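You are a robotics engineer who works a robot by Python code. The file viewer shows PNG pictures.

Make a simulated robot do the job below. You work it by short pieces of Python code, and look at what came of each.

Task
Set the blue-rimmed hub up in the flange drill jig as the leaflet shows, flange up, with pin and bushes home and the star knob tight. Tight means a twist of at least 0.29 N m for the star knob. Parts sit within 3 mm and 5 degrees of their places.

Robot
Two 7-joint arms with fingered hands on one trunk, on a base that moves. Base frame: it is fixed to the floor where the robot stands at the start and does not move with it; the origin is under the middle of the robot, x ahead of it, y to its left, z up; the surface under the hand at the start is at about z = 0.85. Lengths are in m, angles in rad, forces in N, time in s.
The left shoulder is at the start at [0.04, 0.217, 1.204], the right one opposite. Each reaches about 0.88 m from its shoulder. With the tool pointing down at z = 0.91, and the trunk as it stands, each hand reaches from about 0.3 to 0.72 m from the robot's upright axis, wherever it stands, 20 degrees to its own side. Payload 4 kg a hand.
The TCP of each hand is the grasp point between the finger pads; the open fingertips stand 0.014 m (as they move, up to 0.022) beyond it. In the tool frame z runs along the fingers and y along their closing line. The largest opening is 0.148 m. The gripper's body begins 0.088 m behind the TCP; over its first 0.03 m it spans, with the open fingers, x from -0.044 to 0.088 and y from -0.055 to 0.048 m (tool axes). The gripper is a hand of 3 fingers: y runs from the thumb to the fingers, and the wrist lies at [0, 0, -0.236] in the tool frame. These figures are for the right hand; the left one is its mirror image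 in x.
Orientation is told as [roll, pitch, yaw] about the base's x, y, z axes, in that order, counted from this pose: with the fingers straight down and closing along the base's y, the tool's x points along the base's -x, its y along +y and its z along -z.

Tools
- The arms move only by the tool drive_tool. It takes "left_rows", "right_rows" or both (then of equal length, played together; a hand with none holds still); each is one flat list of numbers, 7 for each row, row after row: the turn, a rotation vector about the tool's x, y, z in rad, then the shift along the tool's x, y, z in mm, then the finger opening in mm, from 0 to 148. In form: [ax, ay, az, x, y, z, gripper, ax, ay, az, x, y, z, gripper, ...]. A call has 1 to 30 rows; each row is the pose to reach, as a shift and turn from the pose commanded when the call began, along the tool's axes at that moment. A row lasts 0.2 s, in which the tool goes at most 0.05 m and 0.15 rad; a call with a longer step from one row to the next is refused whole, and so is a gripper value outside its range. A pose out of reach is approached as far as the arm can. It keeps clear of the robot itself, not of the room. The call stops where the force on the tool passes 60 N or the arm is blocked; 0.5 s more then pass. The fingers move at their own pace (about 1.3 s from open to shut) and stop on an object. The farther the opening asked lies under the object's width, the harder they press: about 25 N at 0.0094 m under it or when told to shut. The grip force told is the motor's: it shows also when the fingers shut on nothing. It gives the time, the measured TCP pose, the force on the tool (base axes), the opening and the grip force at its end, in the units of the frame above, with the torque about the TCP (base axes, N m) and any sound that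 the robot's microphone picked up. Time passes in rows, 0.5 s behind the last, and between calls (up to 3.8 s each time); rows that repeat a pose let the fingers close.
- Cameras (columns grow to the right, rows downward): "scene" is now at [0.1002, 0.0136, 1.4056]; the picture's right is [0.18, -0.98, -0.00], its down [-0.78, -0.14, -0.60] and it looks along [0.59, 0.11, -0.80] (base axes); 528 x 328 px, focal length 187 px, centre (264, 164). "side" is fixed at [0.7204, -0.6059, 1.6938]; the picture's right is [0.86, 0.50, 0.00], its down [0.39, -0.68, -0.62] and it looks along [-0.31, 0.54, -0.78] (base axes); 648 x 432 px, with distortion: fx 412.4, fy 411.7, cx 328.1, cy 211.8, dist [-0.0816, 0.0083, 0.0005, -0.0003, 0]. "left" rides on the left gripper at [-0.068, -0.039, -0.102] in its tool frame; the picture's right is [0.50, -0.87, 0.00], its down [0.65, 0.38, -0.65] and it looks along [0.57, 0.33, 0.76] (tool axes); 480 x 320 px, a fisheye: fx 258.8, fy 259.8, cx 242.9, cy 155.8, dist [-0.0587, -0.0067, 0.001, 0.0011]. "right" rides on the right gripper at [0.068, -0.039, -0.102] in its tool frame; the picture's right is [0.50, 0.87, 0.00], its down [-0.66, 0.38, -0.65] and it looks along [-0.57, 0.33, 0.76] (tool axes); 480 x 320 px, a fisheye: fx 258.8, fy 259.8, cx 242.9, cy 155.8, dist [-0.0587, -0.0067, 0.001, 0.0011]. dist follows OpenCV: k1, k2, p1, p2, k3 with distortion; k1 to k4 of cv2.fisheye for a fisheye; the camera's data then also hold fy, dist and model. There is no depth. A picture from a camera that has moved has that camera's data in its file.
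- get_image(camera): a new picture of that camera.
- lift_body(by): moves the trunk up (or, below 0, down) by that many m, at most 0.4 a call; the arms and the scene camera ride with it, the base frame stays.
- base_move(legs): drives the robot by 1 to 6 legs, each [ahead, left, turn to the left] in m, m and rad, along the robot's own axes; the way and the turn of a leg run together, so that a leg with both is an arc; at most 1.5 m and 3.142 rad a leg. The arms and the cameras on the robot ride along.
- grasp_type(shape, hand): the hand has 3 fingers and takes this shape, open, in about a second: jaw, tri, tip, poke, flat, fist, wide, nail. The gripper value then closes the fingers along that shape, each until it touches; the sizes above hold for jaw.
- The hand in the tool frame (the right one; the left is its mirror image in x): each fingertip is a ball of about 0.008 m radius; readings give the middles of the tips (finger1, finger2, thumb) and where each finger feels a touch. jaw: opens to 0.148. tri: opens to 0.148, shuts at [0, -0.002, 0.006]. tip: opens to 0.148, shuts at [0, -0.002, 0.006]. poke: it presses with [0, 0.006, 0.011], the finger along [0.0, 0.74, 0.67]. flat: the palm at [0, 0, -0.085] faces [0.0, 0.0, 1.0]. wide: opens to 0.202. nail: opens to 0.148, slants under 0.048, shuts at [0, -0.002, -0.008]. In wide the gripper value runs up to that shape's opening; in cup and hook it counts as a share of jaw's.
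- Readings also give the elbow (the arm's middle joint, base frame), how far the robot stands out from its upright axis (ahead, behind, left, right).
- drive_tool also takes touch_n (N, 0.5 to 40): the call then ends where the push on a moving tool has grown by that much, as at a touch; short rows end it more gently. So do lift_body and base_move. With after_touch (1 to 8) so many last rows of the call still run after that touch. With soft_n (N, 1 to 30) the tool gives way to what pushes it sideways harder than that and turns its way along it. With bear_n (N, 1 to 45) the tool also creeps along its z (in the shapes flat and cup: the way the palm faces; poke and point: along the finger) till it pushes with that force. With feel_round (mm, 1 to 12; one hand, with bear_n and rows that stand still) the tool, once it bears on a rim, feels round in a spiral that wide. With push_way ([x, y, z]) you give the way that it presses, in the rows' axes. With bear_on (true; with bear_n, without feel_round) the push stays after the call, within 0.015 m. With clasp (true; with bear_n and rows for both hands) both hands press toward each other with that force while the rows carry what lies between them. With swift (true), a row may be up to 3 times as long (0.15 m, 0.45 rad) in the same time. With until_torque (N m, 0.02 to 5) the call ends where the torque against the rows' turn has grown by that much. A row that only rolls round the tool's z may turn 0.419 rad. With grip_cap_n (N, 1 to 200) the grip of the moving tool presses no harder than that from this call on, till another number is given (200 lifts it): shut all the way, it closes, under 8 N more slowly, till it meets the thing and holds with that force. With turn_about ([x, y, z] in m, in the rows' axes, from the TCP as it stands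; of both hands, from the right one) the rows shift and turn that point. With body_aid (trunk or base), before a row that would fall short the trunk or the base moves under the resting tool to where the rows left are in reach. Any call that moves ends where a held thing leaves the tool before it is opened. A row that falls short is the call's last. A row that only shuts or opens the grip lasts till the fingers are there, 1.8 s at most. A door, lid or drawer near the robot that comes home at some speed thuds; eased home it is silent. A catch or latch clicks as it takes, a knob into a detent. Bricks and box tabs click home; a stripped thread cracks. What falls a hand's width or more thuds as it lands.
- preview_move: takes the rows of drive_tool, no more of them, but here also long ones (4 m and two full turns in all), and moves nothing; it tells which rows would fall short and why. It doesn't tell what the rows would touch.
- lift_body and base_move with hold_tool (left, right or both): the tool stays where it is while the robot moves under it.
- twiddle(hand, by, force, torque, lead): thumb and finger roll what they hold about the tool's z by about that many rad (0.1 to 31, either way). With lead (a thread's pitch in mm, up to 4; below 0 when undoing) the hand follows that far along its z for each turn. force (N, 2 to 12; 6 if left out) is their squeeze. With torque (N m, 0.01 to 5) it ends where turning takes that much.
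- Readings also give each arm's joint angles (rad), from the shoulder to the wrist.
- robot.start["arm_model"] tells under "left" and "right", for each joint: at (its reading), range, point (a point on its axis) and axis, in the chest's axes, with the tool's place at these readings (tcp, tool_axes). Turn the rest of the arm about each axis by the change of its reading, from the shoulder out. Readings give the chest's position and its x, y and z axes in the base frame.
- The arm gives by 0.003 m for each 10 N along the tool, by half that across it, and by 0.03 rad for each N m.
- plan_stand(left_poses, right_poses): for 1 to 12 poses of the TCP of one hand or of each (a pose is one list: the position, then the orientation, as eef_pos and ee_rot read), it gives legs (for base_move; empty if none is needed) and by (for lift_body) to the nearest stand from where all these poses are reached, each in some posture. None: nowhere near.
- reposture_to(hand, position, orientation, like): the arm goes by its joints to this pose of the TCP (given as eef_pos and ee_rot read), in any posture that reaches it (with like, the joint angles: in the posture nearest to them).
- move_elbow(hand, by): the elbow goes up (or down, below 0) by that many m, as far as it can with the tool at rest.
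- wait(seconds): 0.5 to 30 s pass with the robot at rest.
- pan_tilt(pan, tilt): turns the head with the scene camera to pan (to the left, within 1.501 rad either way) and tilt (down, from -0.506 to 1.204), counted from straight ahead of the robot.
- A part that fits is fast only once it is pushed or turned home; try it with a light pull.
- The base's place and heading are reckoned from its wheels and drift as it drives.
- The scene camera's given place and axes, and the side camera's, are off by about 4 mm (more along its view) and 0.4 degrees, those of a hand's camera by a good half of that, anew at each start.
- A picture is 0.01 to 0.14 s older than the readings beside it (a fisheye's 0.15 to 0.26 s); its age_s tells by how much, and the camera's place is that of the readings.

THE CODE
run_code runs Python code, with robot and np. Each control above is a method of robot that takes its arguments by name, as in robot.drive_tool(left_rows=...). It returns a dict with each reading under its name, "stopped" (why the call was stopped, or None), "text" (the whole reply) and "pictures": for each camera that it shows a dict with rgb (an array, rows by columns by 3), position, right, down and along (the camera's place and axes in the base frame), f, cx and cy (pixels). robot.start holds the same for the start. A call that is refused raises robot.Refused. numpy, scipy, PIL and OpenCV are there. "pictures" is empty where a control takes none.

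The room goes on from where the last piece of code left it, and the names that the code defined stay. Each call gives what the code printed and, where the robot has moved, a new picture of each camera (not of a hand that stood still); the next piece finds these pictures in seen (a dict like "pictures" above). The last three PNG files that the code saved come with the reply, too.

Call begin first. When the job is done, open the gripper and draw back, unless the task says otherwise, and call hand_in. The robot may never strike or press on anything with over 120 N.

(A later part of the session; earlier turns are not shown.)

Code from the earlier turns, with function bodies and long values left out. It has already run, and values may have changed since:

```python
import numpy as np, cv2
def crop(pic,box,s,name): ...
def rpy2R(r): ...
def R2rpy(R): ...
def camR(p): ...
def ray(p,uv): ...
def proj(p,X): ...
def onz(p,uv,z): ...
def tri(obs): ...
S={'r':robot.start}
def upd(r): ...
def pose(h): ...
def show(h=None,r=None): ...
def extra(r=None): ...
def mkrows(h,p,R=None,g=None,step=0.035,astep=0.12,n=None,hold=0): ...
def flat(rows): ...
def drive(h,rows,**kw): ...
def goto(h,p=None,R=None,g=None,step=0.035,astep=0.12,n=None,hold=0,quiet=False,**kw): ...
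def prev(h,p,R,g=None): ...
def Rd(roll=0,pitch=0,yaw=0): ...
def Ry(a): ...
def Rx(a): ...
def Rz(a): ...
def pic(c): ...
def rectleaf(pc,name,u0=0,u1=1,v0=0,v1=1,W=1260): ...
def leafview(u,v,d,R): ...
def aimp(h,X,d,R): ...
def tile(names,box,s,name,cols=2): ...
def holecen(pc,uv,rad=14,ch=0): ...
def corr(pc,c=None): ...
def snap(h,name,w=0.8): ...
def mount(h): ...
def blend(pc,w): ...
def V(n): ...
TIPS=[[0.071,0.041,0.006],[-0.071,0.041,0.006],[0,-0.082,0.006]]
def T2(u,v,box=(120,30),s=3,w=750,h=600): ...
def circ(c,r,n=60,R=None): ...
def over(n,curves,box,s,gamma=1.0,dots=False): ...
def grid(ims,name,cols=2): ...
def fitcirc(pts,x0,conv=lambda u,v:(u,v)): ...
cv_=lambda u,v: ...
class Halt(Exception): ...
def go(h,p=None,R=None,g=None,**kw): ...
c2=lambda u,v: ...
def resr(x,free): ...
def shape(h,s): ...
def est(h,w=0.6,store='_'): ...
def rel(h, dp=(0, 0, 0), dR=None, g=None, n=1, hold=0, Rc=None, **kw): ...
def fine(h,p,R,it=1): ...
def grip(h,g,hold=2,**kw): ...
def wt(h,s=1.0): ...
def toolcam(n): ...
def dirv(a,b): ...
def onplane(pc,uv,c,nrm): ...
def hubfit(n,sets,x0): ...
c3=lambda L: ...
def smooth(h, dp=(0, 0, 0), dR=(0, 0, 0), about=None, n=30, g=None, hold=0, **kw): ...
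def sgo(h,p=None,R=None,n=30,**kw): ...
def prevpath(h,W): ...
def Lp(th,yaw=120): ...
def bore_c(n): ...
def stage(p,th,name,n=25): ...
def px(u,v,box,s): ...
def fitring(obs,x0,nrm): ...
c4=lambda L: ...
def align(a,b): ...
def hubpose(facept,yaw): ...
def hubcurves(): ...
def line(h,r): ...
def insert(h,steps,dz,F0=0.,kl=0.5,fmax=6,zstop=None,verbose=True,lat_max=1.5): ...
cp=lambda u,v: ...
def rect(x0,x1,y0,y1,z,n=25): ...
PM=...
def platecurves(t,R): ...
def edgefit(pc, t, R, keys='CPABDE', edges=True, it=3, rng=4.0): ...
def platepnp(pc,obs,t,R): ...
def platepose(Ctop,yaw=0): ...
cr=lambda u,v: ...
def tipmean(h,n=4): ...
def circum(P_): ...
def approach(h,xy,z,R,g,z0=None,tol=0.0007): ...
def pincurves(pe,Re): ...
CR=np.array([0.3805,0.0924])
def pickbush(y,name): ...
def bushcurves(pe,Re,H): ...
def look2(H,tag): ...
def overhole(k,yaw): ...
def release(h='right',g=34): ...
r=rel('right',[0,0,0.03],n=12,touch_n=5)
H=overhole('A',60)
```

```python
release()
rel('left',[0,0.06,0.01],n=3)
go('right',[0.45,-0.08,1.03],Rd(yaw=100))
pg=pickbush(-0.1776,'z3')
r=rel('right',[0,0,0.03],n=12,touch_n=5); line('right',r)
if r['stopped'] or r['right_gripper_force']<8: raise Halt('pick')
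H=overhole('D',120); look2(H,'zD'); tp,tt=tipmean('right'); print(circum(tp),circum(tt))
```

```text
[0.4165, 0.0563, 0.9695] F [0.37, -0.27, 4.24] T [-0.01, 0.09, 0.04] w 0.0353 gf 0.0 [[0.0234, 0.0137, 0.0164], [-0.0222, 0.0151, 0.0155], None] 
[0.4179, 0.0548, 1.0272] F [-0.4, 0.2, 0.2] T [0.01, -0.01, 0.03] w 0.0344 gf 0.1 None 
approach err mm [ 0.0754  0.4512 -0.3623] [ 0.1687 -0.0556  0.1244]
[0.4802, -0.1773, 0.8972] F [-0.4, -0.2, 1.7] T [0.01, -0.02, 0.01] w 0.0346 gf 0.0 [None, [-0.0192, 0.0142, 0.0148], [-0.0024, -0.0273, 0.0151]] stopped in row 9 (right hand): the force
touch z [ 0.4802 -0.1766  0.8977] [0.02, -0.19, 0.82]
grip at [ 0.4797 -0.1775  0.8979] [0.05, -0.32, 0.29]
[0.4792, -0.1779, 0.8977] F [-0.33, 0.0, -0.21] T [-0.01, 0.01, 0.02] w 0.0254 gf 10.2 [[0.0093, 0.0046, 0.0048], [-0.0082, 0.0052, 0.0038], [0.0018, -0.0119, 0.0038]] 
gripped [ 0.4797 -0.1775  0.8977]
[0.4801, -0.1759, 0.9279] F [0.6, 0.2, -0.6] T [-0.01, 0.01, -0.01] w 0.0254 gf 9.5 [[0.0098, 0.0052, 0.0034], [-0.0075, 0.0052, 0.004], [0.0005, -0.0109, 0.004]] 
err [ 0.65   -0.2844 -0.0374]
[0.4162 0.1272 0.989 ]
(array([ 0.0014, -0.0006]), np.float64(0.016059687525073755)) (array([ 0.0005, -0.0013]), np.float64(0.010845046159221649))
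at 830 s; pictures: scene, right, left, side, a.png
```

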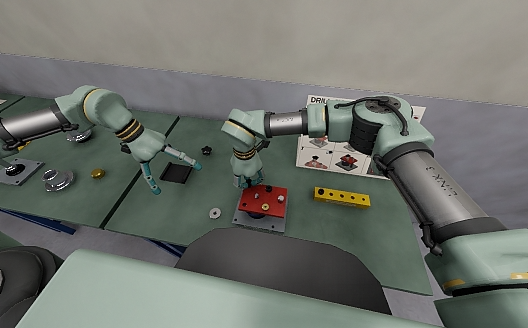

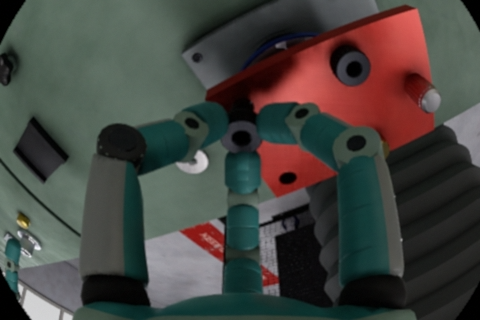

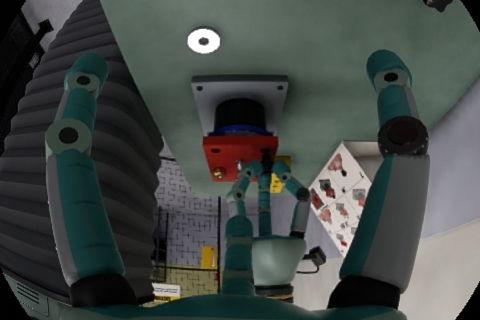

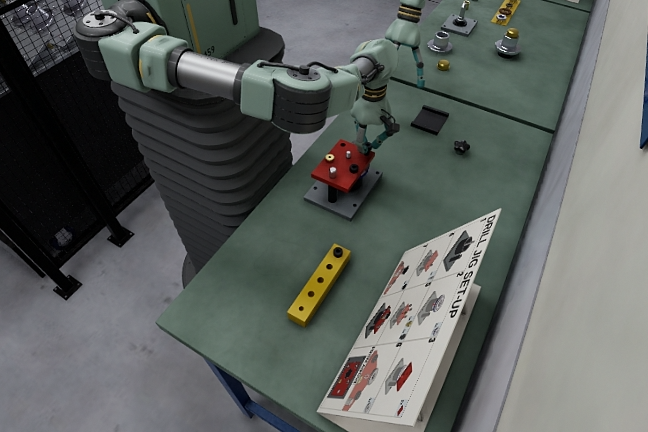

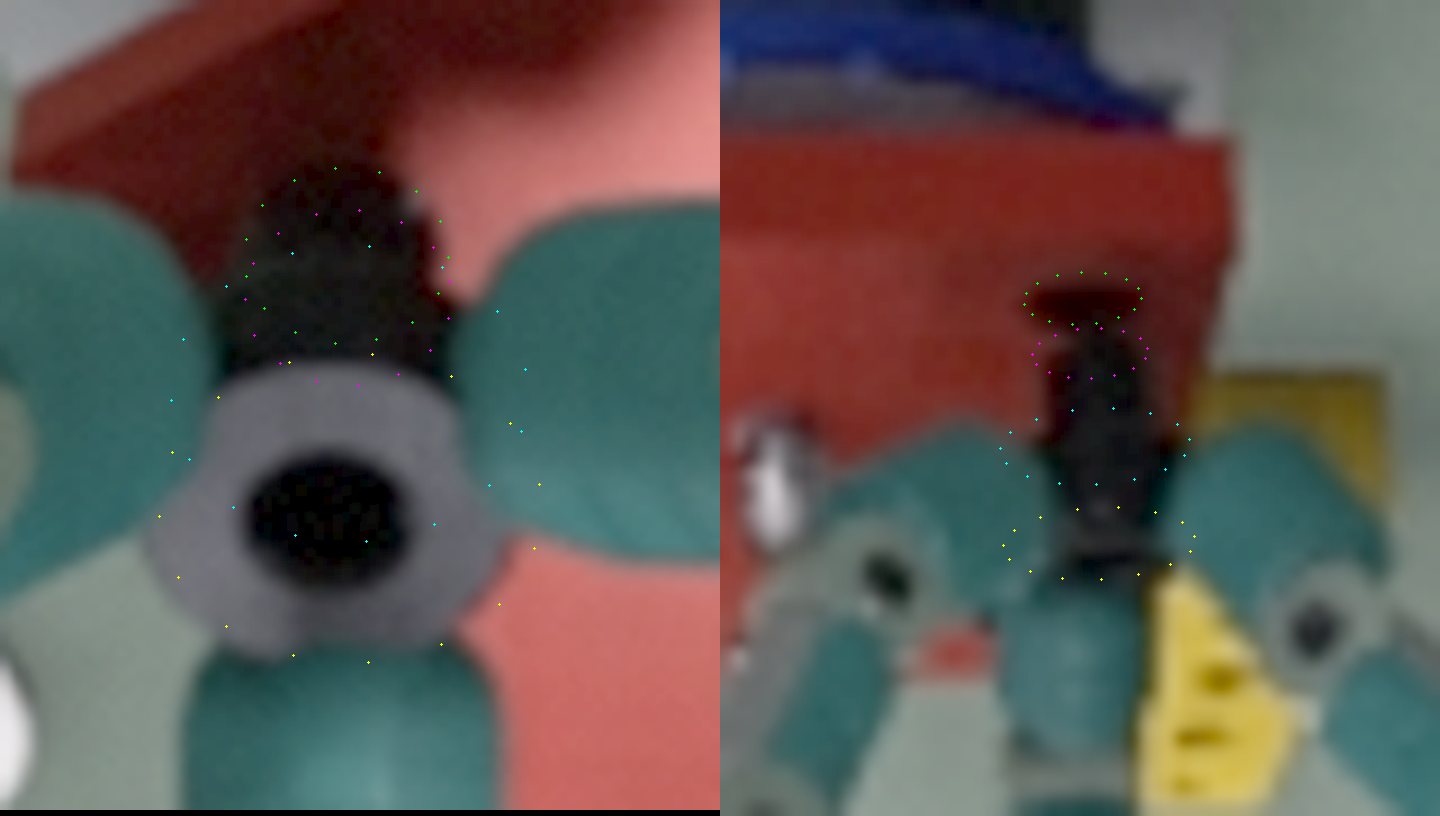

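```python
rel('right',[-0.0015,0,-0.003],n=2,hold=3)
print(insert('right',18,0.0013,F0=-0.4,kl=0.5,fmax=3,zstop=0.964)); look2(H,'zD2')
```

```text
[0.4134, 0.1268, 0.9837] F [0.06, 0.21, -0.47] T [0.03, 0.0, 0.02] w 0.0245 gf 14.0 [[0.0098, 0.005, 0.0042], [-0.0082, 0.0049, 0.0042], [0.0014, -0.012, 0.0045]] 
[0.414, 0.1269, 0.9816] F [-0.23, -0.15, -0.3] T [-0.01, 0.02, 0.02] w 0.0245 gf 13.8 [[0.0106, 0.0047, 0.0041], [-0.0077, 0.0051, 0.004], [0.0018, -0.0125, 0.0042]] 
[0.4134, 0.1258, 0.9825] F [0.82, -0.07, 0.43] T [0.01, -0.04, -0.01] w 0.0245 gf 14.1 [[0.0105, 0.005, 0.0039], [-0.0082, 0.0055, 0.0046], [0.0007, -0.0123, 0.0039]] 
[0.4135, 0.1266, 0.9788] F [0.48, 0.02, 0.39] T [0.0, -0.02, -0.03] w 0.0246 gf 13.9 [[0.0096, 0.0048, 0.0035], [-0.0079, 0.0052, 0.0036], [0.001, -0.012, 0.004]] 
[0.4145, 0.1278, 0.9785] F [0.06, 0.04, -0.44] T [-0.02, -0.01, 0.02] w 0.024 gf 13.8 [[0.0099, 0.0049, 0.0041], [-0.0078, 0.0049, 0.0047], [0.0005, -0.0121, 0.0044]] 
[0.4141, 0.1268, 0.9773] F [-0.04, 0.14, -0.43] T [0.0, -0.02, -0.01] w 0.024 gf 13.7 [[0.0107, 0.0048, 0.0046], [-0.008, 0.0045, 0.0041], [0.0009, -0.0123, 0.0043]] 
[0.4147, 0.1267, 0.9751] F [-0.22, -0.04, -0.61] T [-0.04, 0.01, 0.01] w 0.024 gf 13.9 [[0.0107, 0.0052, 0.0047], [-0.0077, 0.0051, 0.004], [0.0006, -0.0125, 0.0042]] 
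[0.4135, 0.1269, 0.9744] F [0.07, 0.51, -0.67] T [0.04, -0.01, 0.01] w 0.024 gf 14.4 [[0.01, 0.0046, 0.0043], [-0.0085, 0.0048, 0.0043], [0.0011, -0.0123, 0.0038]] 
[0.414, 0.1265, 0.9743] F [0.61, 0.0, -0.51] T [-0.01, -0.01, -0.05] w 0.024 gf 13.8 [[0.0108, 0.0043, 0.0037], [-0.0071, 0.0052, 0.005], [0.0016, -0.0123, 0.0038]] 
[0.4145, 0.1275, 0.9735] F [-0.16, -0.39, -0.7] T [0.0, 0.01, 0.01] w 0.024 gf 13.9 [[0.0111, 0.0044, 0.0045], [-0.0083, 0.0047, 0.0039], [0.0009, -0.0118, 0.0041]] 
[0.4127, 0.1285, 0.9711] F [0.09, 0.14, -0.32] T [0.0, -0.01, 0.0] w 0.0239 gf 13.2 [[0.0101, 0.0049, 0.0038], [-0.0085, 0.005, 0.004], [0.0008, -0.0127, 0.0037]] 
[0.4137, 0.1266, 0.9693] F [-0.51, 0.04, -0.77] T [0.03, 0.01, 0.0] w 0.0239 gf 14.4 [[0.0108, 0.0048, 0.0044], [-0.0086, 0.0048, 0.0035], [0.0016, -0.0114, 0.004]] 
[0.4148, 0.1271, 0.9689] F [-1.34, -0.2, 2.48] T [0.01, 0.0, 0.02] w 0.024 gf 13.7 [[0.0101, 0.0051, 0.0047], [-0.0078, 0.0054, 0.0042], [0.0014, -0.0119, 0.0045]] 
[0.4146, 0.1271, 0.9688] F [0.71, 0.03, 3.28] T [-0.02, -0.01, 0.02] w 0.0242 gf 14.3 [[0.0101, 0.0047, 0.0045], [-0.0082, 0.0042, 0.0039], [0.0008, -0.0114, 0.0043]] 
force
[0.4144 0.1272 0.969 ]
at 848 s; pictures: scene, right, side, a.png
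```

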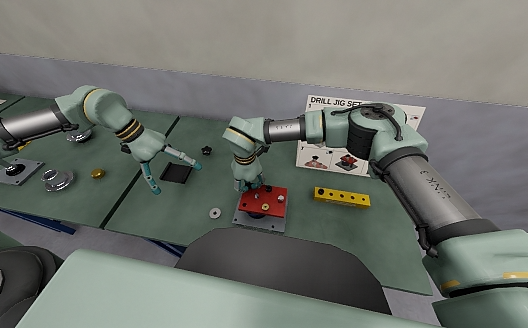

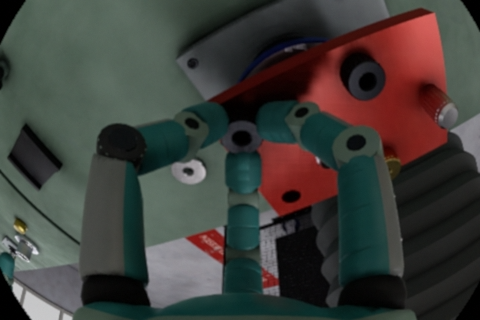

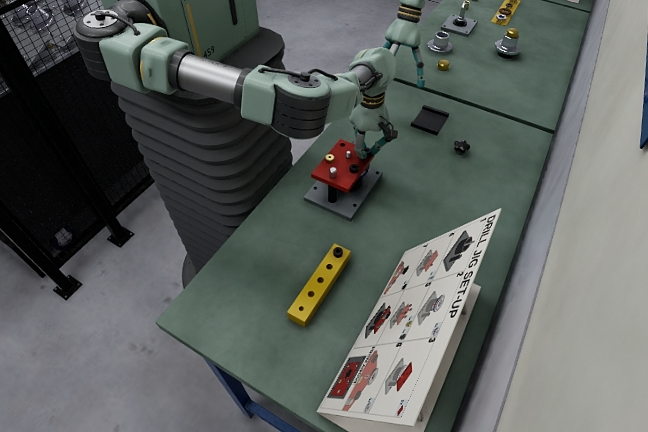

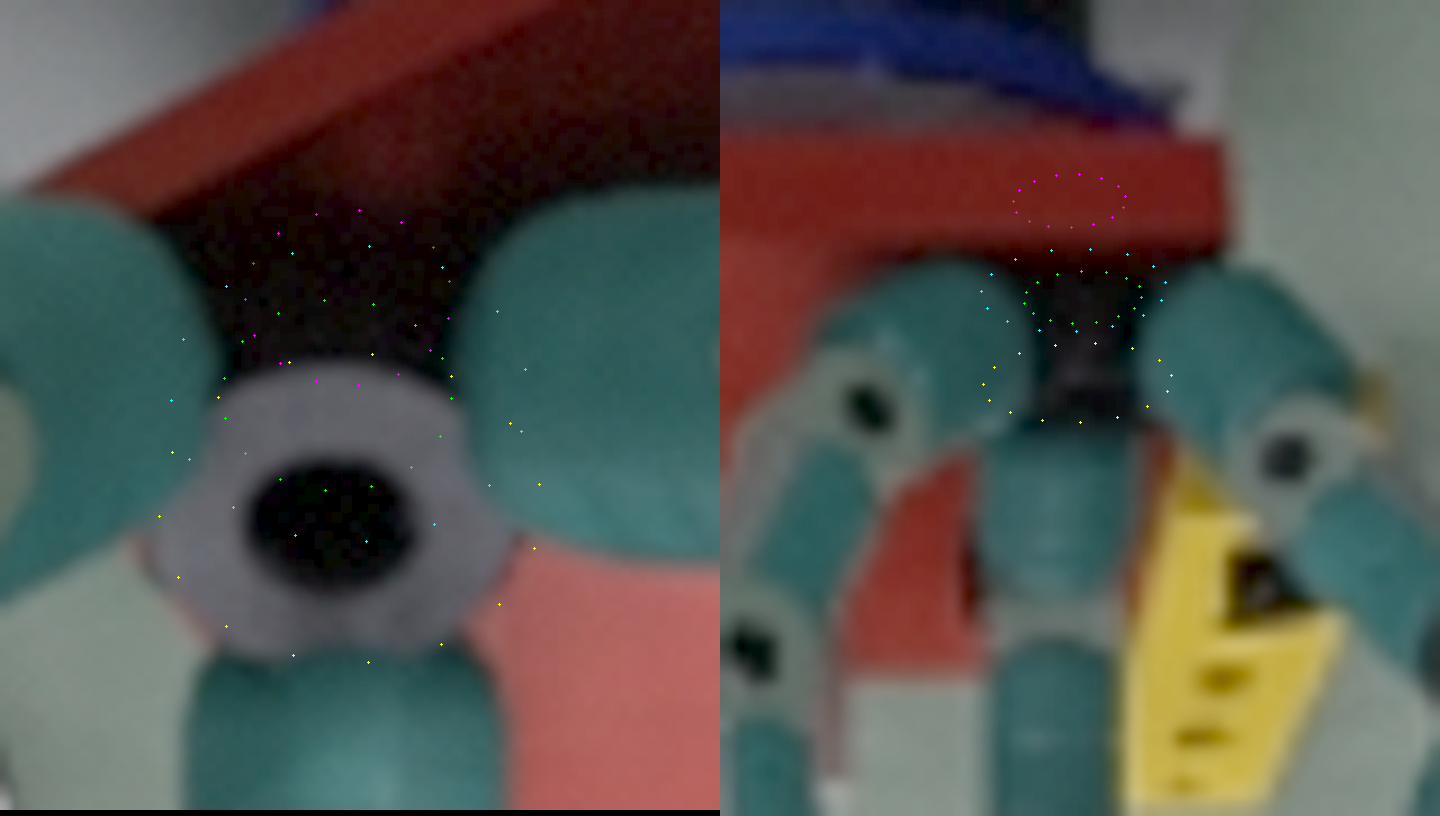

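```python
rel('right',[0,0,0.001],hold=1); release()
go('right',[0.45,-0.05,1.03],Rd(yaw=120))
pg=pickbush(-0.1376,'z4')
r=rel('right',[0,0,0.03],n=12,touch_n=5); line('right',r)
if r['stopped'] or r['right_gripper_force']<8: raise Halt('pick')
H=overhole('E',120); pe=look2(H,'zE'); tp,tt=tipmean('right'); c,_=circum(tt); off=Rd(yaw=120)@[c[0],c[1],0]; print(circum(tp),circum(tt),'bush - hole mm',(pe[:2]+off[:2]-H)*1000)
```

```text
[0.4123, 0.1263, 0.9683] F [0.53, 0.08, 0.26] T [0.0, -0.01, 0.03] w 0.033 gf 0.2 None 
[0.4127, 0.1258, 1.03] F [-0.4, 0.1, -0.2] T [-0.02, 0.04, 0.0] w 0.0333 gf 0.0 None 
approach err mm [ 0.8941 -1.3584  0.0235] [-0.3083 -0.289   0.2036]
[0.4825, -0.139, 0.8972] F [-0.2, -0.2, 1.8] T [0.0, -0.02, 0.0] w 0.0338 gf 0.0 [[0.0184, 0.0141, 0.0155], None, None] stopped in row 9 (right hand): the force
touch z [ 0.4826 -0.1379  0.8973] [-0.25, 0.01, 0.64]
grip at [ 0.4817 -0.1374  0.8989] [0.18, -0.13, 0.06]
[0.4821, -0.1378, 0.8987] F [0.48, 0.02, 0.06] T [0.0, 0.0, -0.01] w 0.0196 gf 13.8 [[0.0091, 0.0056, 0.0036], [-0.0109, 0.0065, 0.0052], [-0.0003, -0.0085, 0.005]] 
gripped [ 0.4817 -0.1373  0.8986]
[0.4809, -0.1375, 0.9286] F [0.3, 0.0, -0.3] T [-0.01, 0.02, 0.0] w 0.0201 gf 13.4 [[0.0091, 0.0053, 0.0035], [-0.0104, 0.0059, 0.0037], [0.0004, -0.008, 0.005]] 
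err [ 0.8493 -0.4978  0.8511]
[0.3463 0.1268 0.9899]
(array([-0.0008,  0.0018]), np.float64(0.016180129609971797)) (array([-0.0006,  0.0017]), np.float64(0.010869991389012665)) bush - hole mm [-0.9216 -0.888 ]
at 890 s; pictures: scene, right, side, a.png
```

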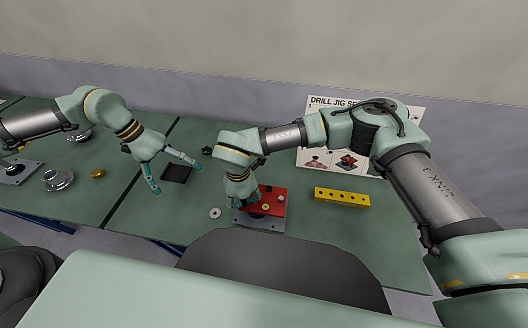

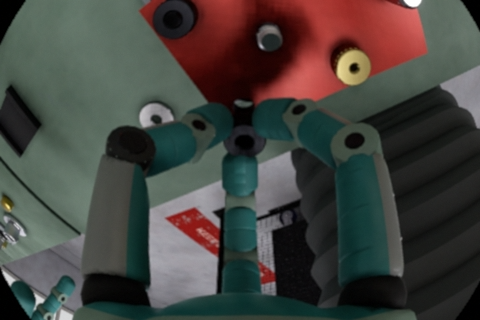

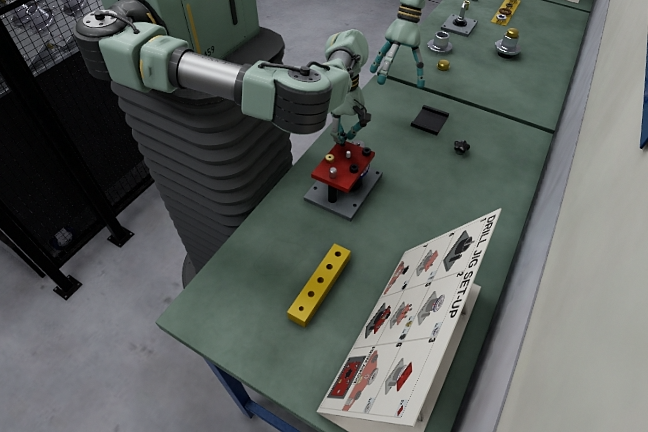

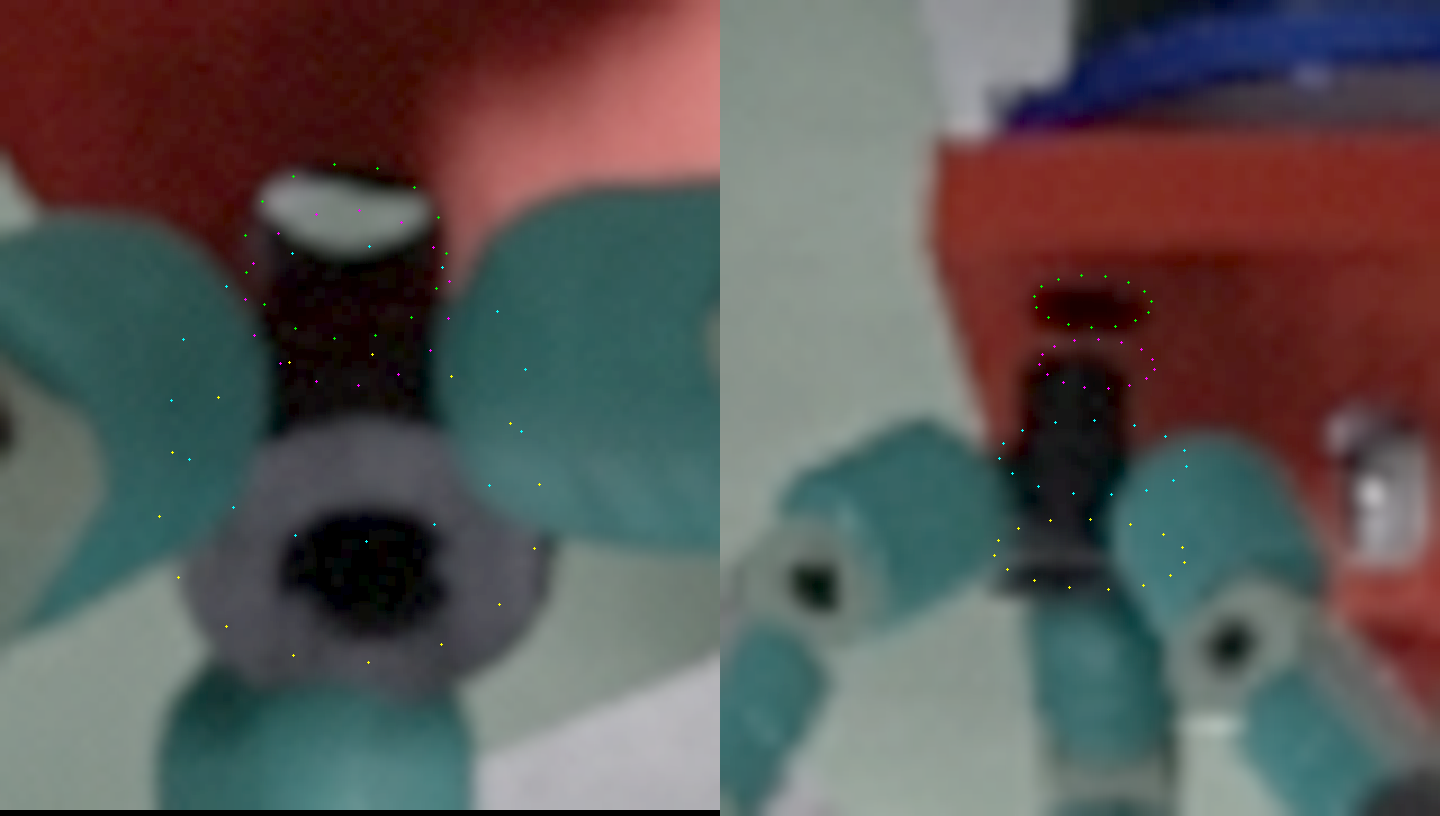

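```python
rel('right',[0.0014,0.0005,-0.003],n=2,hold=3)
print(insert('right',20,0.0013,F0=-0.4,kl=0.5,fmax=3,zstop=0.964)); look2(H,'zE2')
```

```text
[0.3463, 0.1275, 0.9847] F [0.34, -0.01, -0.46] T [-0.01, -0.01, -0.04] w 0.0199 gf 13.9 [[0.0104, 0.0038, 0.0047], [-0.0118, 0.0052, 0.0039], [0.0001, -0.0089, 0.0051]] 
[0.3472, 0.1273, 0.9843] F [0.15, 0.16, -0.54] T [0.01, 0.01, -0.03] w 0.0199 gf 14.2 [[0.0099, 0.0034, 0.0036], [-0.0106, 0.0056, 0.0041], [0.0003, -0.0101, 0.005]] 
[0.3471, 0.1273, 0.9832] F [0.12, 0.42, -0.47] T [-0.01, -0.04, 0.0] w 0.02 gf 13.9 [[0.0102, 0.0036, 0.0041], [-0.0109, 0.0052, 0.0037], [-0.0003, -0.0094, 0.0057]] 
[0.3469, 0.1279, 0.9813] F [-0.08, -0.35, 0.23] T [0.03, 0.02, -0.01] w 0.02 gf 14.5 [[0.01, 0.0037, 0.0039], [-0.0108, 0.0048, 0.0041], [-0.0001, -0.0094, 0.0051]] 
[0.349, 0.1272, 0.9819] F [-0.01, -1.14, 2.17] T [-0.03, 0.03, 0.04] w 0.02 gf 13.8 [[0.0104, 0.0054, 0.004], [-0.0108, 0.005, 0.0035], [-0.0006, -0.009, 0.005]] 
[0.3465, 0.1258, 0.9794] F [-0.24, -0.21, 0.01] T [0.03, 0.0, -0.01] w 0.02 gf 14.0 [[0.0099, 0.0048, 0.0035], [-0.0108, 0.0054, 0.004], [-0.0001, -0.0086, 0.0051]] 
[0.3472, 0.1281, 0.9772] F [-1.2, -0.31, -0.35] T [-0.03, 0.04, 0.02] w 0.02 gf 13.8 [[0.0104, 0.004, 0.0049], [-0.0111, 0.0053, 0.0042], [0.0001, -0.0096, 0.005]] 
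[0.3469, 0.1281, 0.9764] F [-0.12, -0.35, -0.18] T [-0.01, 0.02, -0.03] w 0.02 gf 13.9 [[0.0093, 0.0038, 0.004], [-0.0105, 0.0046, 0.0042], [-0.0005, -0.0094, 0.0047]] 
[0.3479, 0.1265, 0.9757] F [-0.31, -0.3, -0.58] T [-0.02, 0.03, 0.04] w 0.02 gf 14.1 [[0.01, 0.0042, 0.0041], [-0.0115, 0.0053, 0.004], [0.0001, -0.0083, 0.0052]] 
[0.3464, 0.127, 0.9735] F [-0.17, -0.12, -0.15] T [-0.03, -0.01, 0.03] w 0.02 gf 14.1 [[0.0094, 0.0043, 0.004], [-0.0105, 0.0048, 0.0044], [0.0003, -0.0089, 0.0049]] 
[0.3461, 0.1268, 0.9728] F [0.2, -0.56, -0.29] T [0.03, -0.01, -0.02] w 0.02 gf 14.1 [[0.0096, 0.0041, 0.0041], [-0.0108, 0.0052, 0.004], [0.0003, -0.0091, 0.005]] 
[0.3468, 0.126, 0.9719] F [0.01, -0.44, -0.51] T [-0.02, 0.0, -0.01] w 0.02 gf 13.7 [[0.0093, 0.0046, 0.0036], [-0.012, 0.0055, 0.0034], [-0.0002, -0.0083, 0.0053]] 
[0.3469, 0.1259, 0.9702] F [0.32, -0.13, -0.16] T [-0.01, -0.01, 0.0] w 0.0202 gf 14.0 [[0.0084, 0.0049, 0.0045], [-0.0117, 0.0052, 0.0042], [-0.0008, -0.0086, 0.0056]] 
[0.3467, 0.1264, 0.969] F [0.96, 0.66, 0.18] T [0.01, -0.03, -0.06] w 0.0202 gf 14.3 [[0.0094, 0.0037, 0.0045], [-0.011, 0.0053, 0.0037], [0.0005, -0.009, 0.0045]] 
[0.347, 0.1264, 0.9685] F [0.26, 0.7, 2.72] T [0.0, 0.0, 0.03] w 0.02 gf 13.7 [[0.0098, 0.0037, 0.0034], [-0.0121, 0.0042, 0.0043], [-0.0005, -0.0094, 0.0046]] 
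force
[0.3471 0.1268 0.9686]
at 908 s; pictures: scene, right, side, a.png
```

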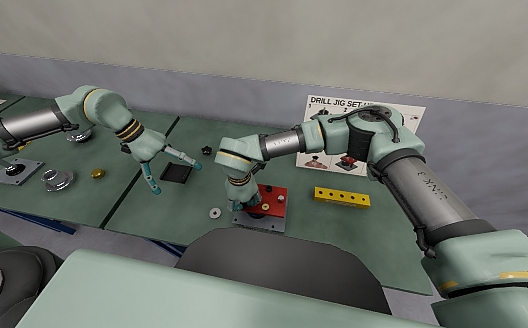

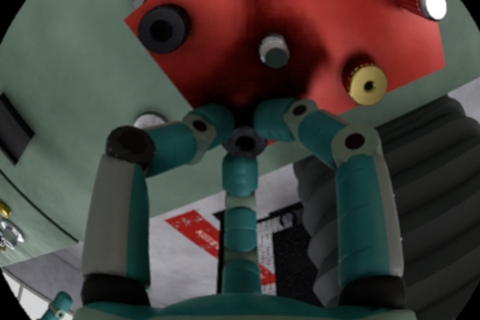

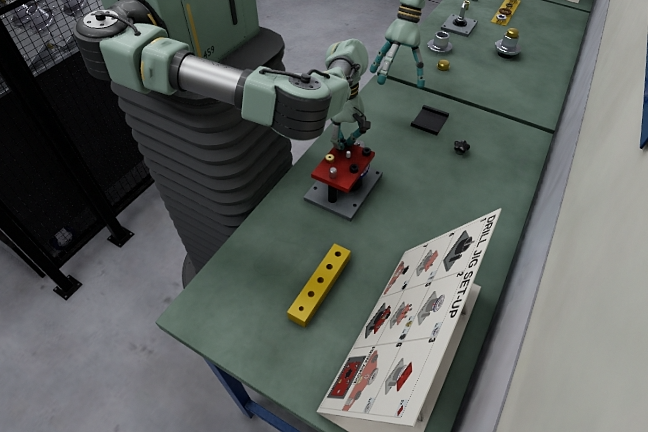

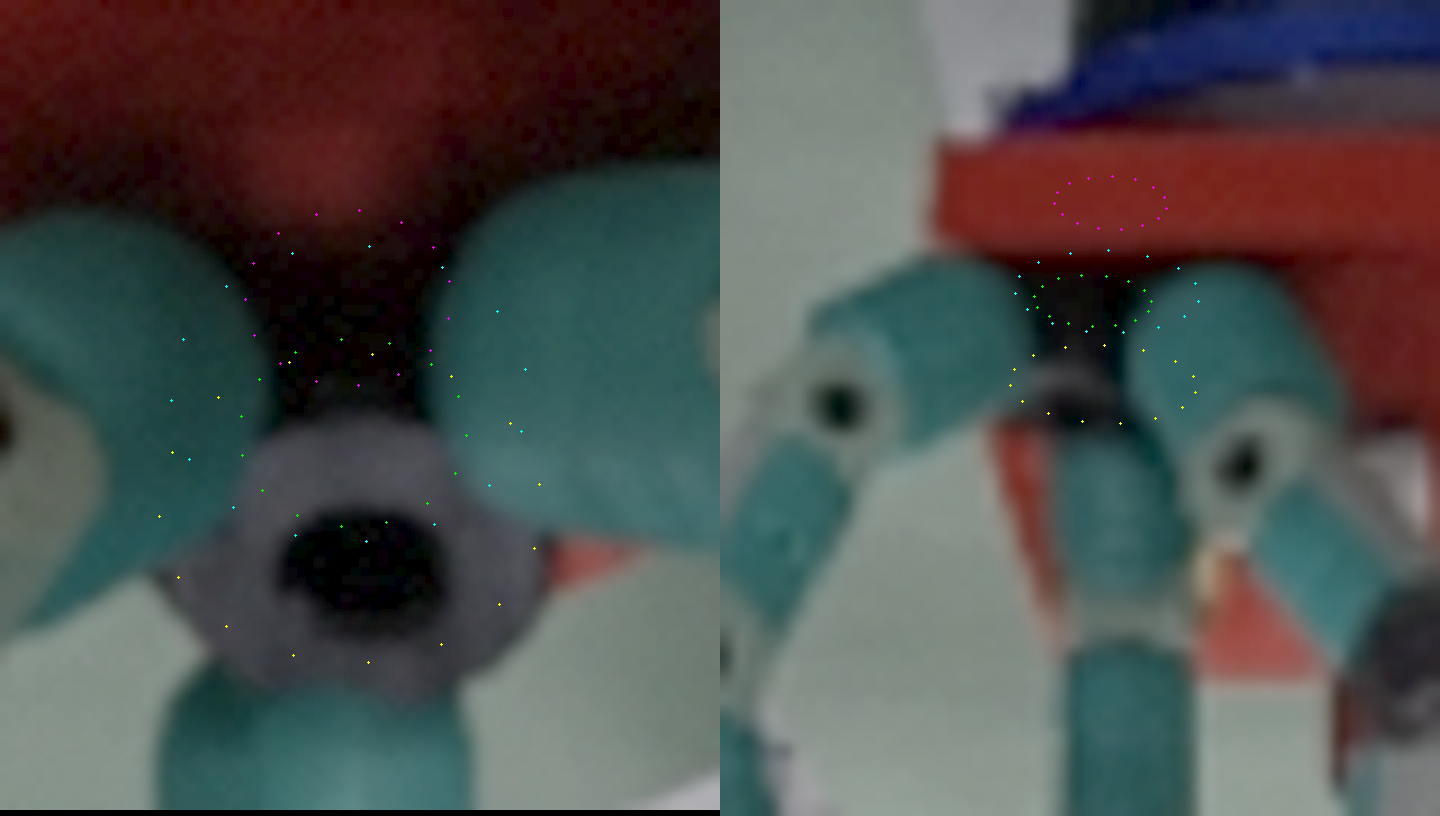

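```python
rel('right',[0,0,0.001],hold=1); release()
go('right',[0.40,-0.08,1.05],Rd(yaw=70),g=148)
RV=Rx(33)@Rd(yaw=60); pr=aimp('right',[0.38,0.092,0.965],0.33,RV); print(pr,[pr+RV@np.array(t) for t in TIPS]); go('right',pr,RV); snap('right','chk0')
Xw=np.array([0.3352,0.2464,0.855])
go('left',[0.36,0.33,1.0],Rd(yaw=120))
for i,(R,d) in enumerate([(Rd(yaw=120),0.19),(Rx(-15)@Rd(yaw=120),0.23),(Rd(yaw=40),0.19)]):
    p=aimp('left',Xw,d,R); print(p,[(p+R@np.array(t)).round(3) for t in TIPS])
    go('left',p,R); snap('left','wa%d'%i)
tile(['wa0','wa1','wa2'],(205,125,275,185),8,'a.png',3)
cv=[circ([*(CR+PM[k][:2]),z],0.011,16) for k in 'ABDE' for z in (0.955,0.967)]+[circ([*(CR+PM['P'][:2]),z],0.0085,16) for z in (0.955,0.9795)]
grid([over('chk0',cv,(175,115,315,200),9,0.6)],'b.png',1)
```

```text
[0.3483, 0.1255, 0.9706] F [0.09, -0.2, 0.15] T [-0.04, 0.03, -0.04] w 0.0343 gf 0.1 None 
[0.3486, 0.1259, 1.0302] F [-0.6, -0.4, -0.2] T [-0.01, 0.0, 0.0] w 0.0343 gf 0.1 None 
[ 0.3805 -0.1056  1.0141] [array([ 0.3095, -0.1367,  0.9868]), array([ 0.3805, -0.0336,  1.0537]), array([ 0.4515, -0.1367,  0.9867])]
[0.3356 0.2932 0.8974] [array([0.336, 0.211, 0.891]), array([0.265, 0.334, 0.891]), array([0.407, 0.334, 0.891])]
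[0.3356 0.3358 0.9064] [array([0.336, 0.255, 0.922]), array([0.265, 0.374, 0.89 ]), array([0.407, 0.374, 0.89 ])]
[0.3813 0.2541 0.8974] [array([0.301, 0.24 , 0.891]), array([0.409, 0.331, 0.891]), array([0.434, 0.191, 0.891])]
at 927 s; pictures: scene, right, left, side, a.png, b.png
```

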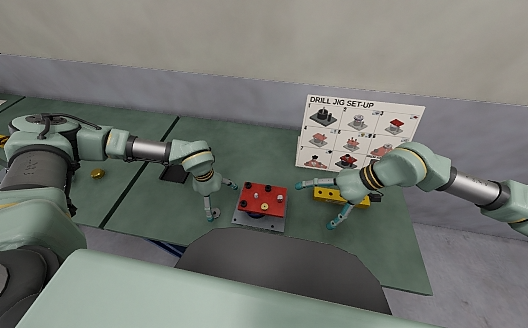

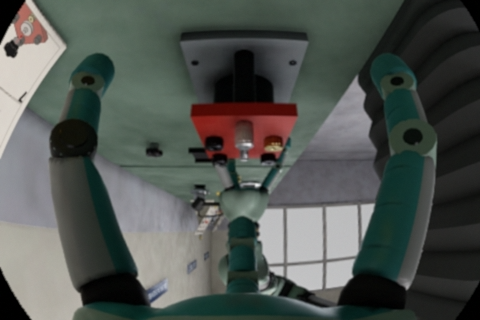

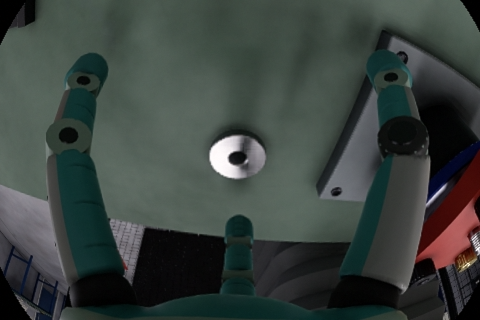

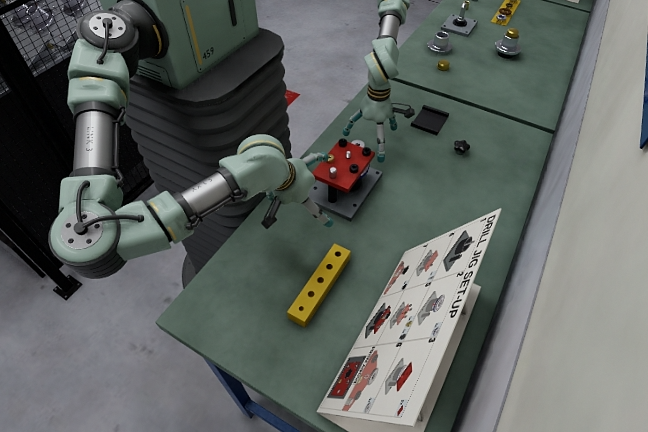

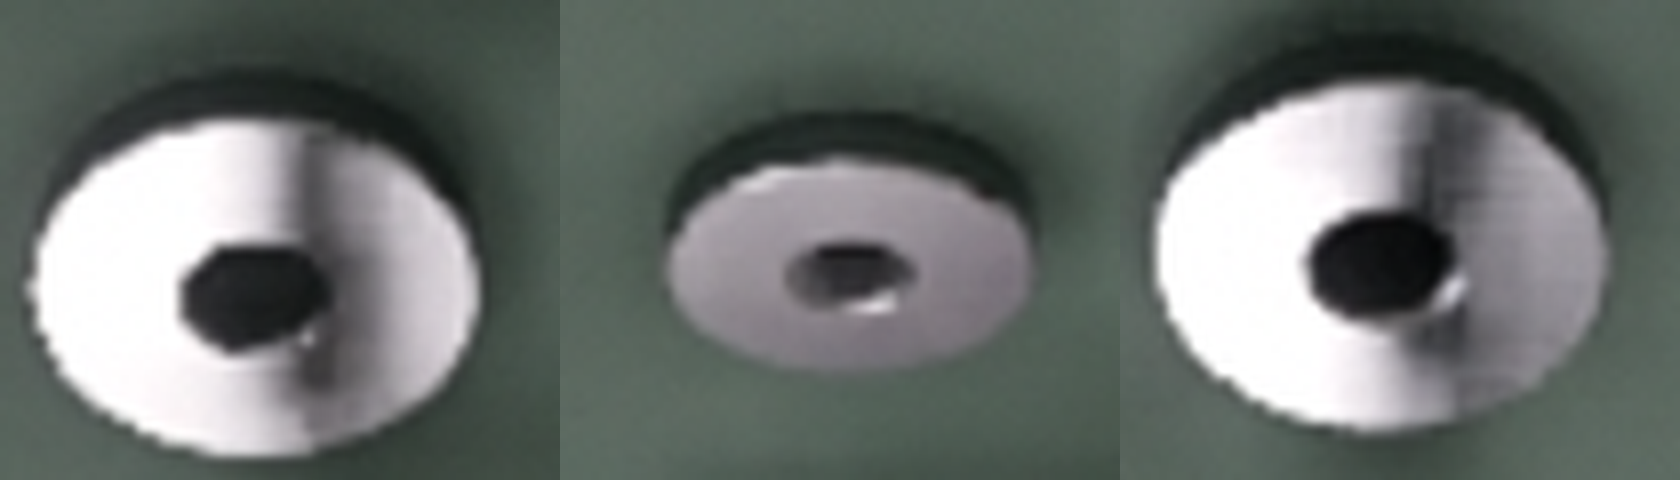

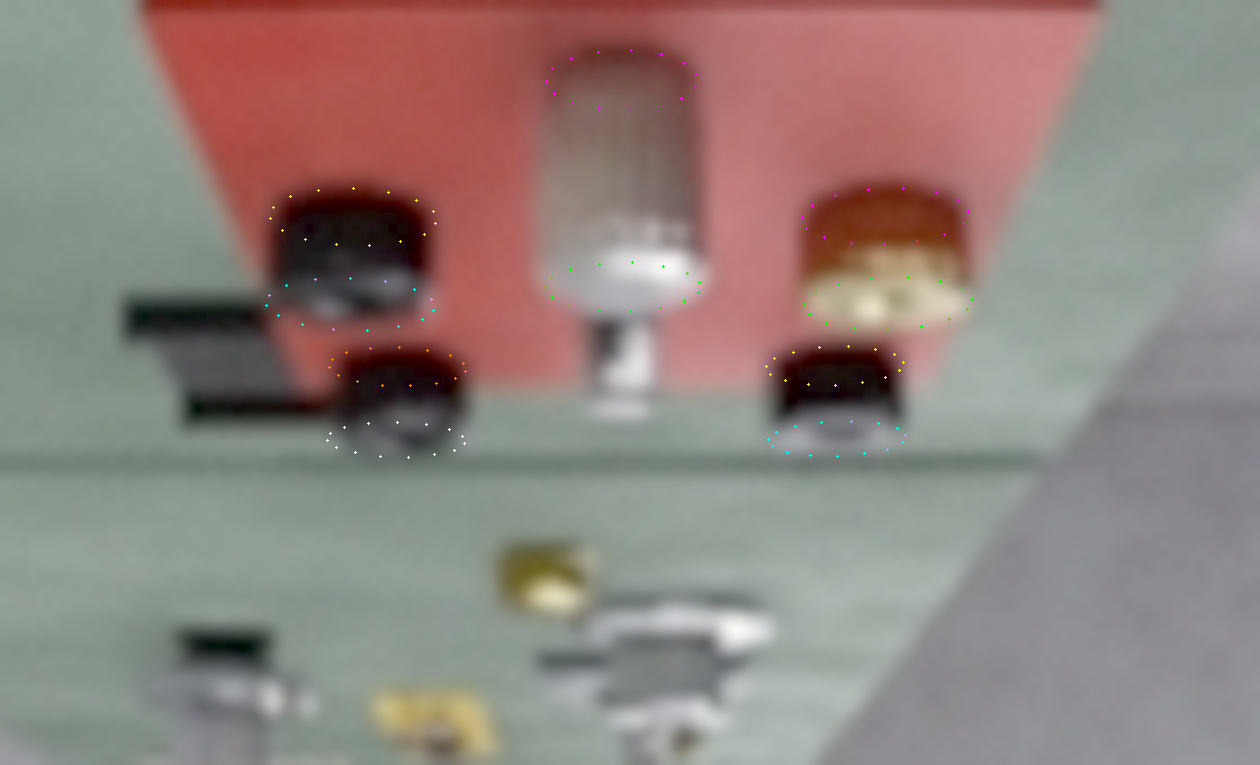

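```python
cw=lambda u,v:T2(u,v,(205,125),8,560,480)
wo=fitcirc({'wa0':[(30,290),(482,290),(256,118),(256,458)],'wa1':[(665,268),(1033,268),(849,157),(849,376)],'wa2':[(1153,255),(1608,255),(1380,77),(1380,432)]},[0.335,0.246,0.856,0.02],cw)
wi=fitcirc({'wa0':[(178,297),(334,297),(256,240),(256,354)],'wa1':[(784,274),(917,274),(849,238),(849,315)],'wa2':[(1303,267),(1462,267),(1380,208),(1380,328)]},[0.335,0.246,0.856,0.007],cw)
WX=(wo[:2]+wi[:2])/2
go('left',[0.36,0.26,0.92],Rd(yaw=80),g=56)
pe,Re=approach('left',WX,0.868,Rd(yaw=120),56,z0=0.895)
r=rel('left',[0,0,-0.008],n=10,touch_n=2); line('left',r); pe,Re=est('left',store='wa3'); print(pe,S['r']['left_mean force'],S['r'].get('left_touch'))
```

```text
[0.3355 0.2457 0.8599 0.0212] res mm 1.3769538274285078
[0.3355 0.2457 0.8601 0.0074] res mm 1.0118971241272374
approach err mm [-0.3187 -0.5782 -0.444 ] [-0.0289 -0.0201 -0.0144]
[0.3357, 0.2449, 0.8647] F [-0.2, -0.2, -0.4] T [0.02, 0.01, 0.02] w 0.0556 gf 0.0 [[-0.0292, 0.0187, 0.0149], None, None] stopped in row 6 (left hand): the force 
[0.3357 0.2444 0.8648] [0.02, -0.26, 0.77] [[-0.0311, 0.0179, 0.0146], None, None]
at 938 s; pictures: scene, left, side
```

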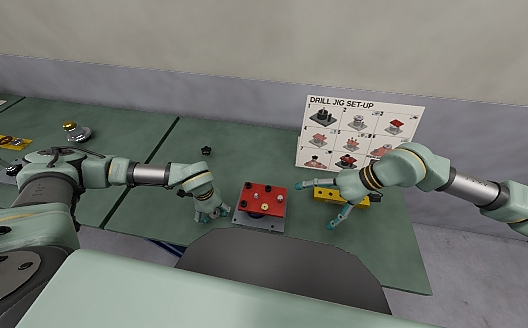

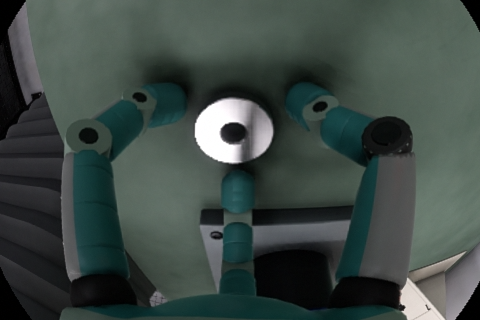

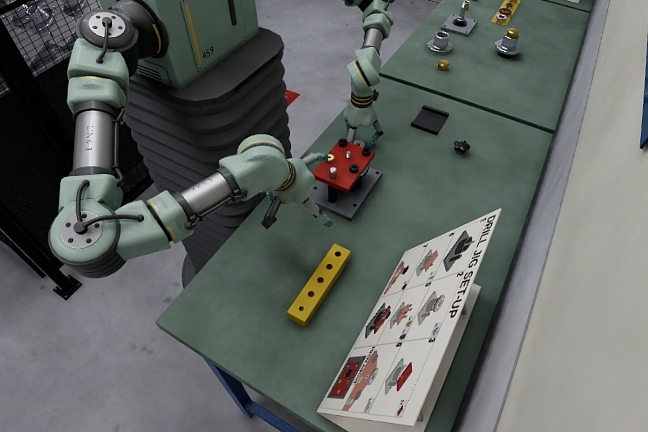

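```python
r=rel('left',[0,0.0008,0],hold=1); r=rel('left',g=46,hold=2); line('left',r)
r=rel('left',g=30,hold=4,grip_cap_n=9); line('left',r); snap('left','wa4')
smooth('left',[0,0,0.008],n=8); wt('left'); print(S['r'].get('left_touch')); snap('left','wa5')
tile(['wa3','wa4','wa5'],(170,75,300,195),4,'a.png',3)
```

```text
[0.3362, 0.2468, 0.8649] F [-0.02, 0.01, 1.36] T [-0.03, 0.0, -0.03] w 0.0459 gf 0.1 [[-0.0276, 0.0147, 0.016], None, None] 
[0.3361, 0.2454, 0.867] F [-0.27, 0.31, 2.12] T [0.01, 0.02, -0.05] w 0.0388 gf 5.8 [[-0.0185, 0.0106, 0.0087], [0.0177, 0.0108, 0.0094], [0.0006, -0.0195, 0.0087]] 
left p [0.3357, 0.2467, 0.8742] meanF [-0.29, 0.21, -0.87] T [-0.01, 0.01, 0.03] w 0.0337 gf 9.2
[[-0.017, 0.0098, 0.0131], [0.0184, 0.0083, 0.0137], [-0.0017, -0.0222, 0.0128]]
at 947 s; pictures: scene, left, side, a.png
```

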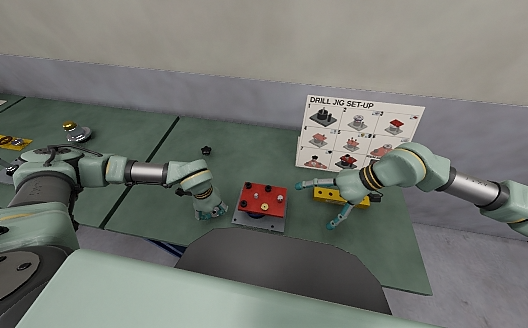

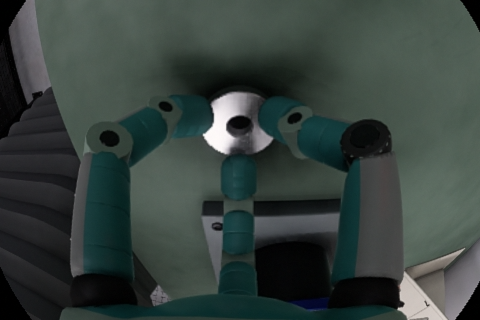

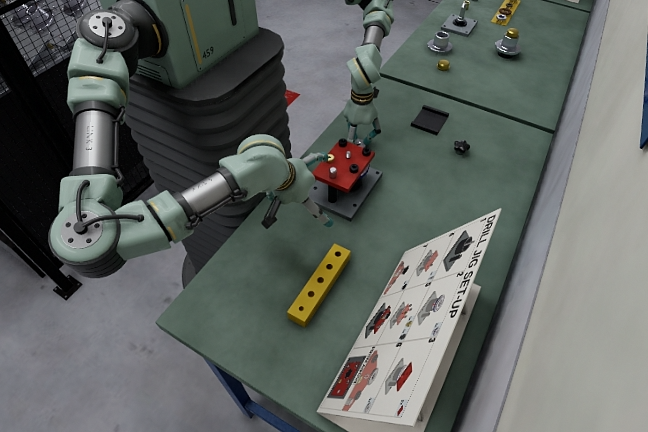

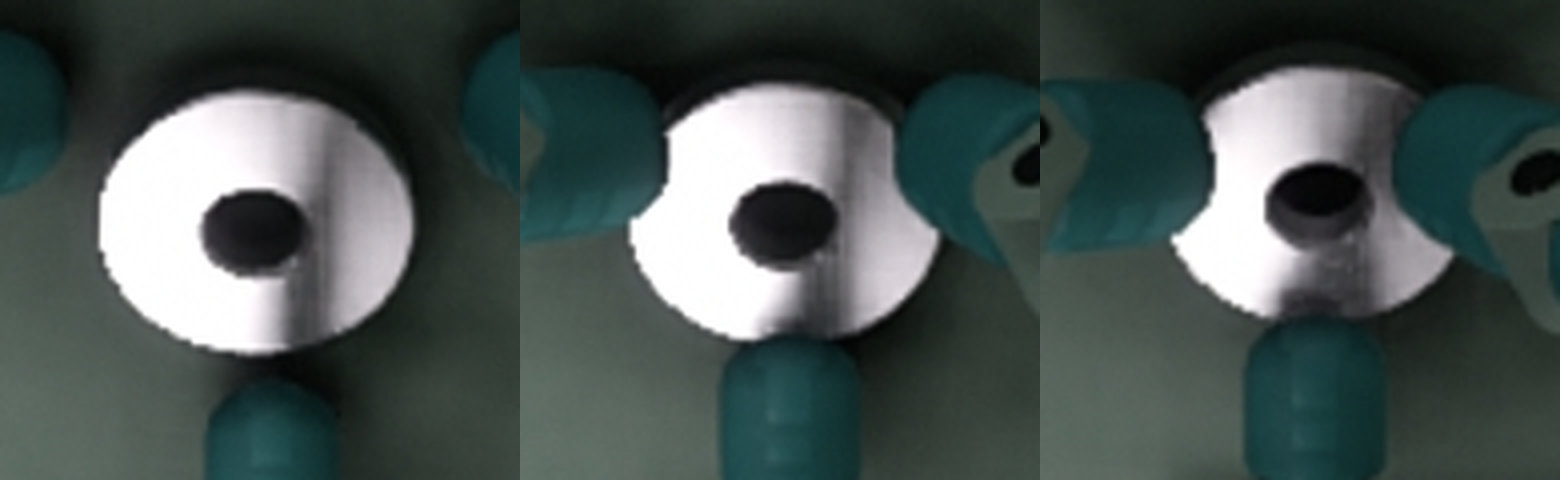

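```python
r=rel('left',[0,0,-0.006],n=8,touch_n=2); line('left',r)
r=rel('left',g=44,hold=2); r=rel('left',g=56,hold=2); line('left',r)
rel('left',[0,0,0.06],n=3); rel('left',[0,0.02,0],n=1)
r=shape('left','nail'); print(r['text'])
for g in (70,56,52,48,44):
    r=rel('left',g=g,hold=3,grip_cap_n=200); print(g,r['left_width'],r['left_fingertips'])
snap('left','wa6')
```

```text
[0.3355, 0.2452, 0.8701] F [-0.6, 0.7, 0.3] T [-0.01, -0.01, -0.02] w 0.0337 gf 8.7 [[-0.0178, 0.0099, 0.0128], [0.0191, 0.0078, 0.0128], [-0.0006, -0.0215, 0.0124]] stopped in row 8 (left hand): the force 
[0.3355, 0.2451, 0.8699] F [0.09, 0.03, 0.18] T [0.01, 0.01, -0.02] w 0.0545 gf 0.0 None 
time_s: 954.0
left_eef_pos: [0.3366, 0.2644, 0.9297]
left_ee_rot: [0.0, 0.001, 2.094]
left_ft_force: [-0.1, 0.1, 0.3]
left_torque: [0.0, -0.02, -0.01]
left_width: 0.1408
left_gripper_force: 0.0
left_shape: nail
left_fingertips: [[-0.0698, 0.041, 0.0063], [0.0704, 0.0401, 0.0071], [0.0, -0.0808, 0.0059]]
left_joint angles: [1.107, 1.04, -1.609, 2.271, -2.548, 1.669, 1.299]
left_elbow: [0.2274, 0.517, 1.2286]
right_eef_pos: [0.3822, -0.1062, 1.0154]
right_ee_rot: [0.319, -0.493, 0.965]
right_ft_force: [0.1, 0.7, 0.1]
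right_torque: [0.03, 0.01, 0.02]
right_width: 0.147
right_gripper_force: 0.1
right_shape: tri
right_fingertips: [[0.071, 0.0411, 0.0058], [-0.0716, 0.0409, 0.0058], [-0.0001, -0.082, 0.0063]]
right_joint angles: [1.103, 0.92, -1.374, 2.19, -2.03, 1.22, 1.372]
right_elbow: [0.2639, -0.4904, 1.2205]
trunk travel left (down, up): [-0.495, 0.01]
robot x, y, heading: [-0.0022, 0.0025, -0.0]
stands out: [0.465, 0.276, 0.58, 0.558]
chest position: [0.0054, 0.0005, 1.3245]
chest axes: [[1.0, 0.0, -0.0037], [0.0, 1.0, -0.0002], [0.0037, 0.0002, 1.0]]
head pan, tilt: [0.182, 0.918]
stops so far: 1
70 0.0699 [[-0.0375, 0.0219, 0.0041], [0.0371, 0.0225, 0.0043], [0.0, -0.0429, 0.0051]]
56 0.0559 [[-0.0308, 0.0178, -0.0032], [0.0312, 0.018, -0.0031], [0.0004, -0.0354, -0.004]]
52 0.0509 [[-0.0279, 0.0168, -0.0057], [0.0278, 0.016, -0.0061], [-0.0002, -0.033, -0.0056]]
48 0.0482 [[-0.0283, 0.0158, -0.0078], [0.0283, 0.0162, -0.0081], [0.0004, -0.0325, -0.008]]
44 0.0415 [[-0.0256, 0.0152, -0.0078], [0.0258, 0.0149, -0.008], [-0.0008, -0.0304, -0.008]]
at 962 s; pictures: scene, left, side
```

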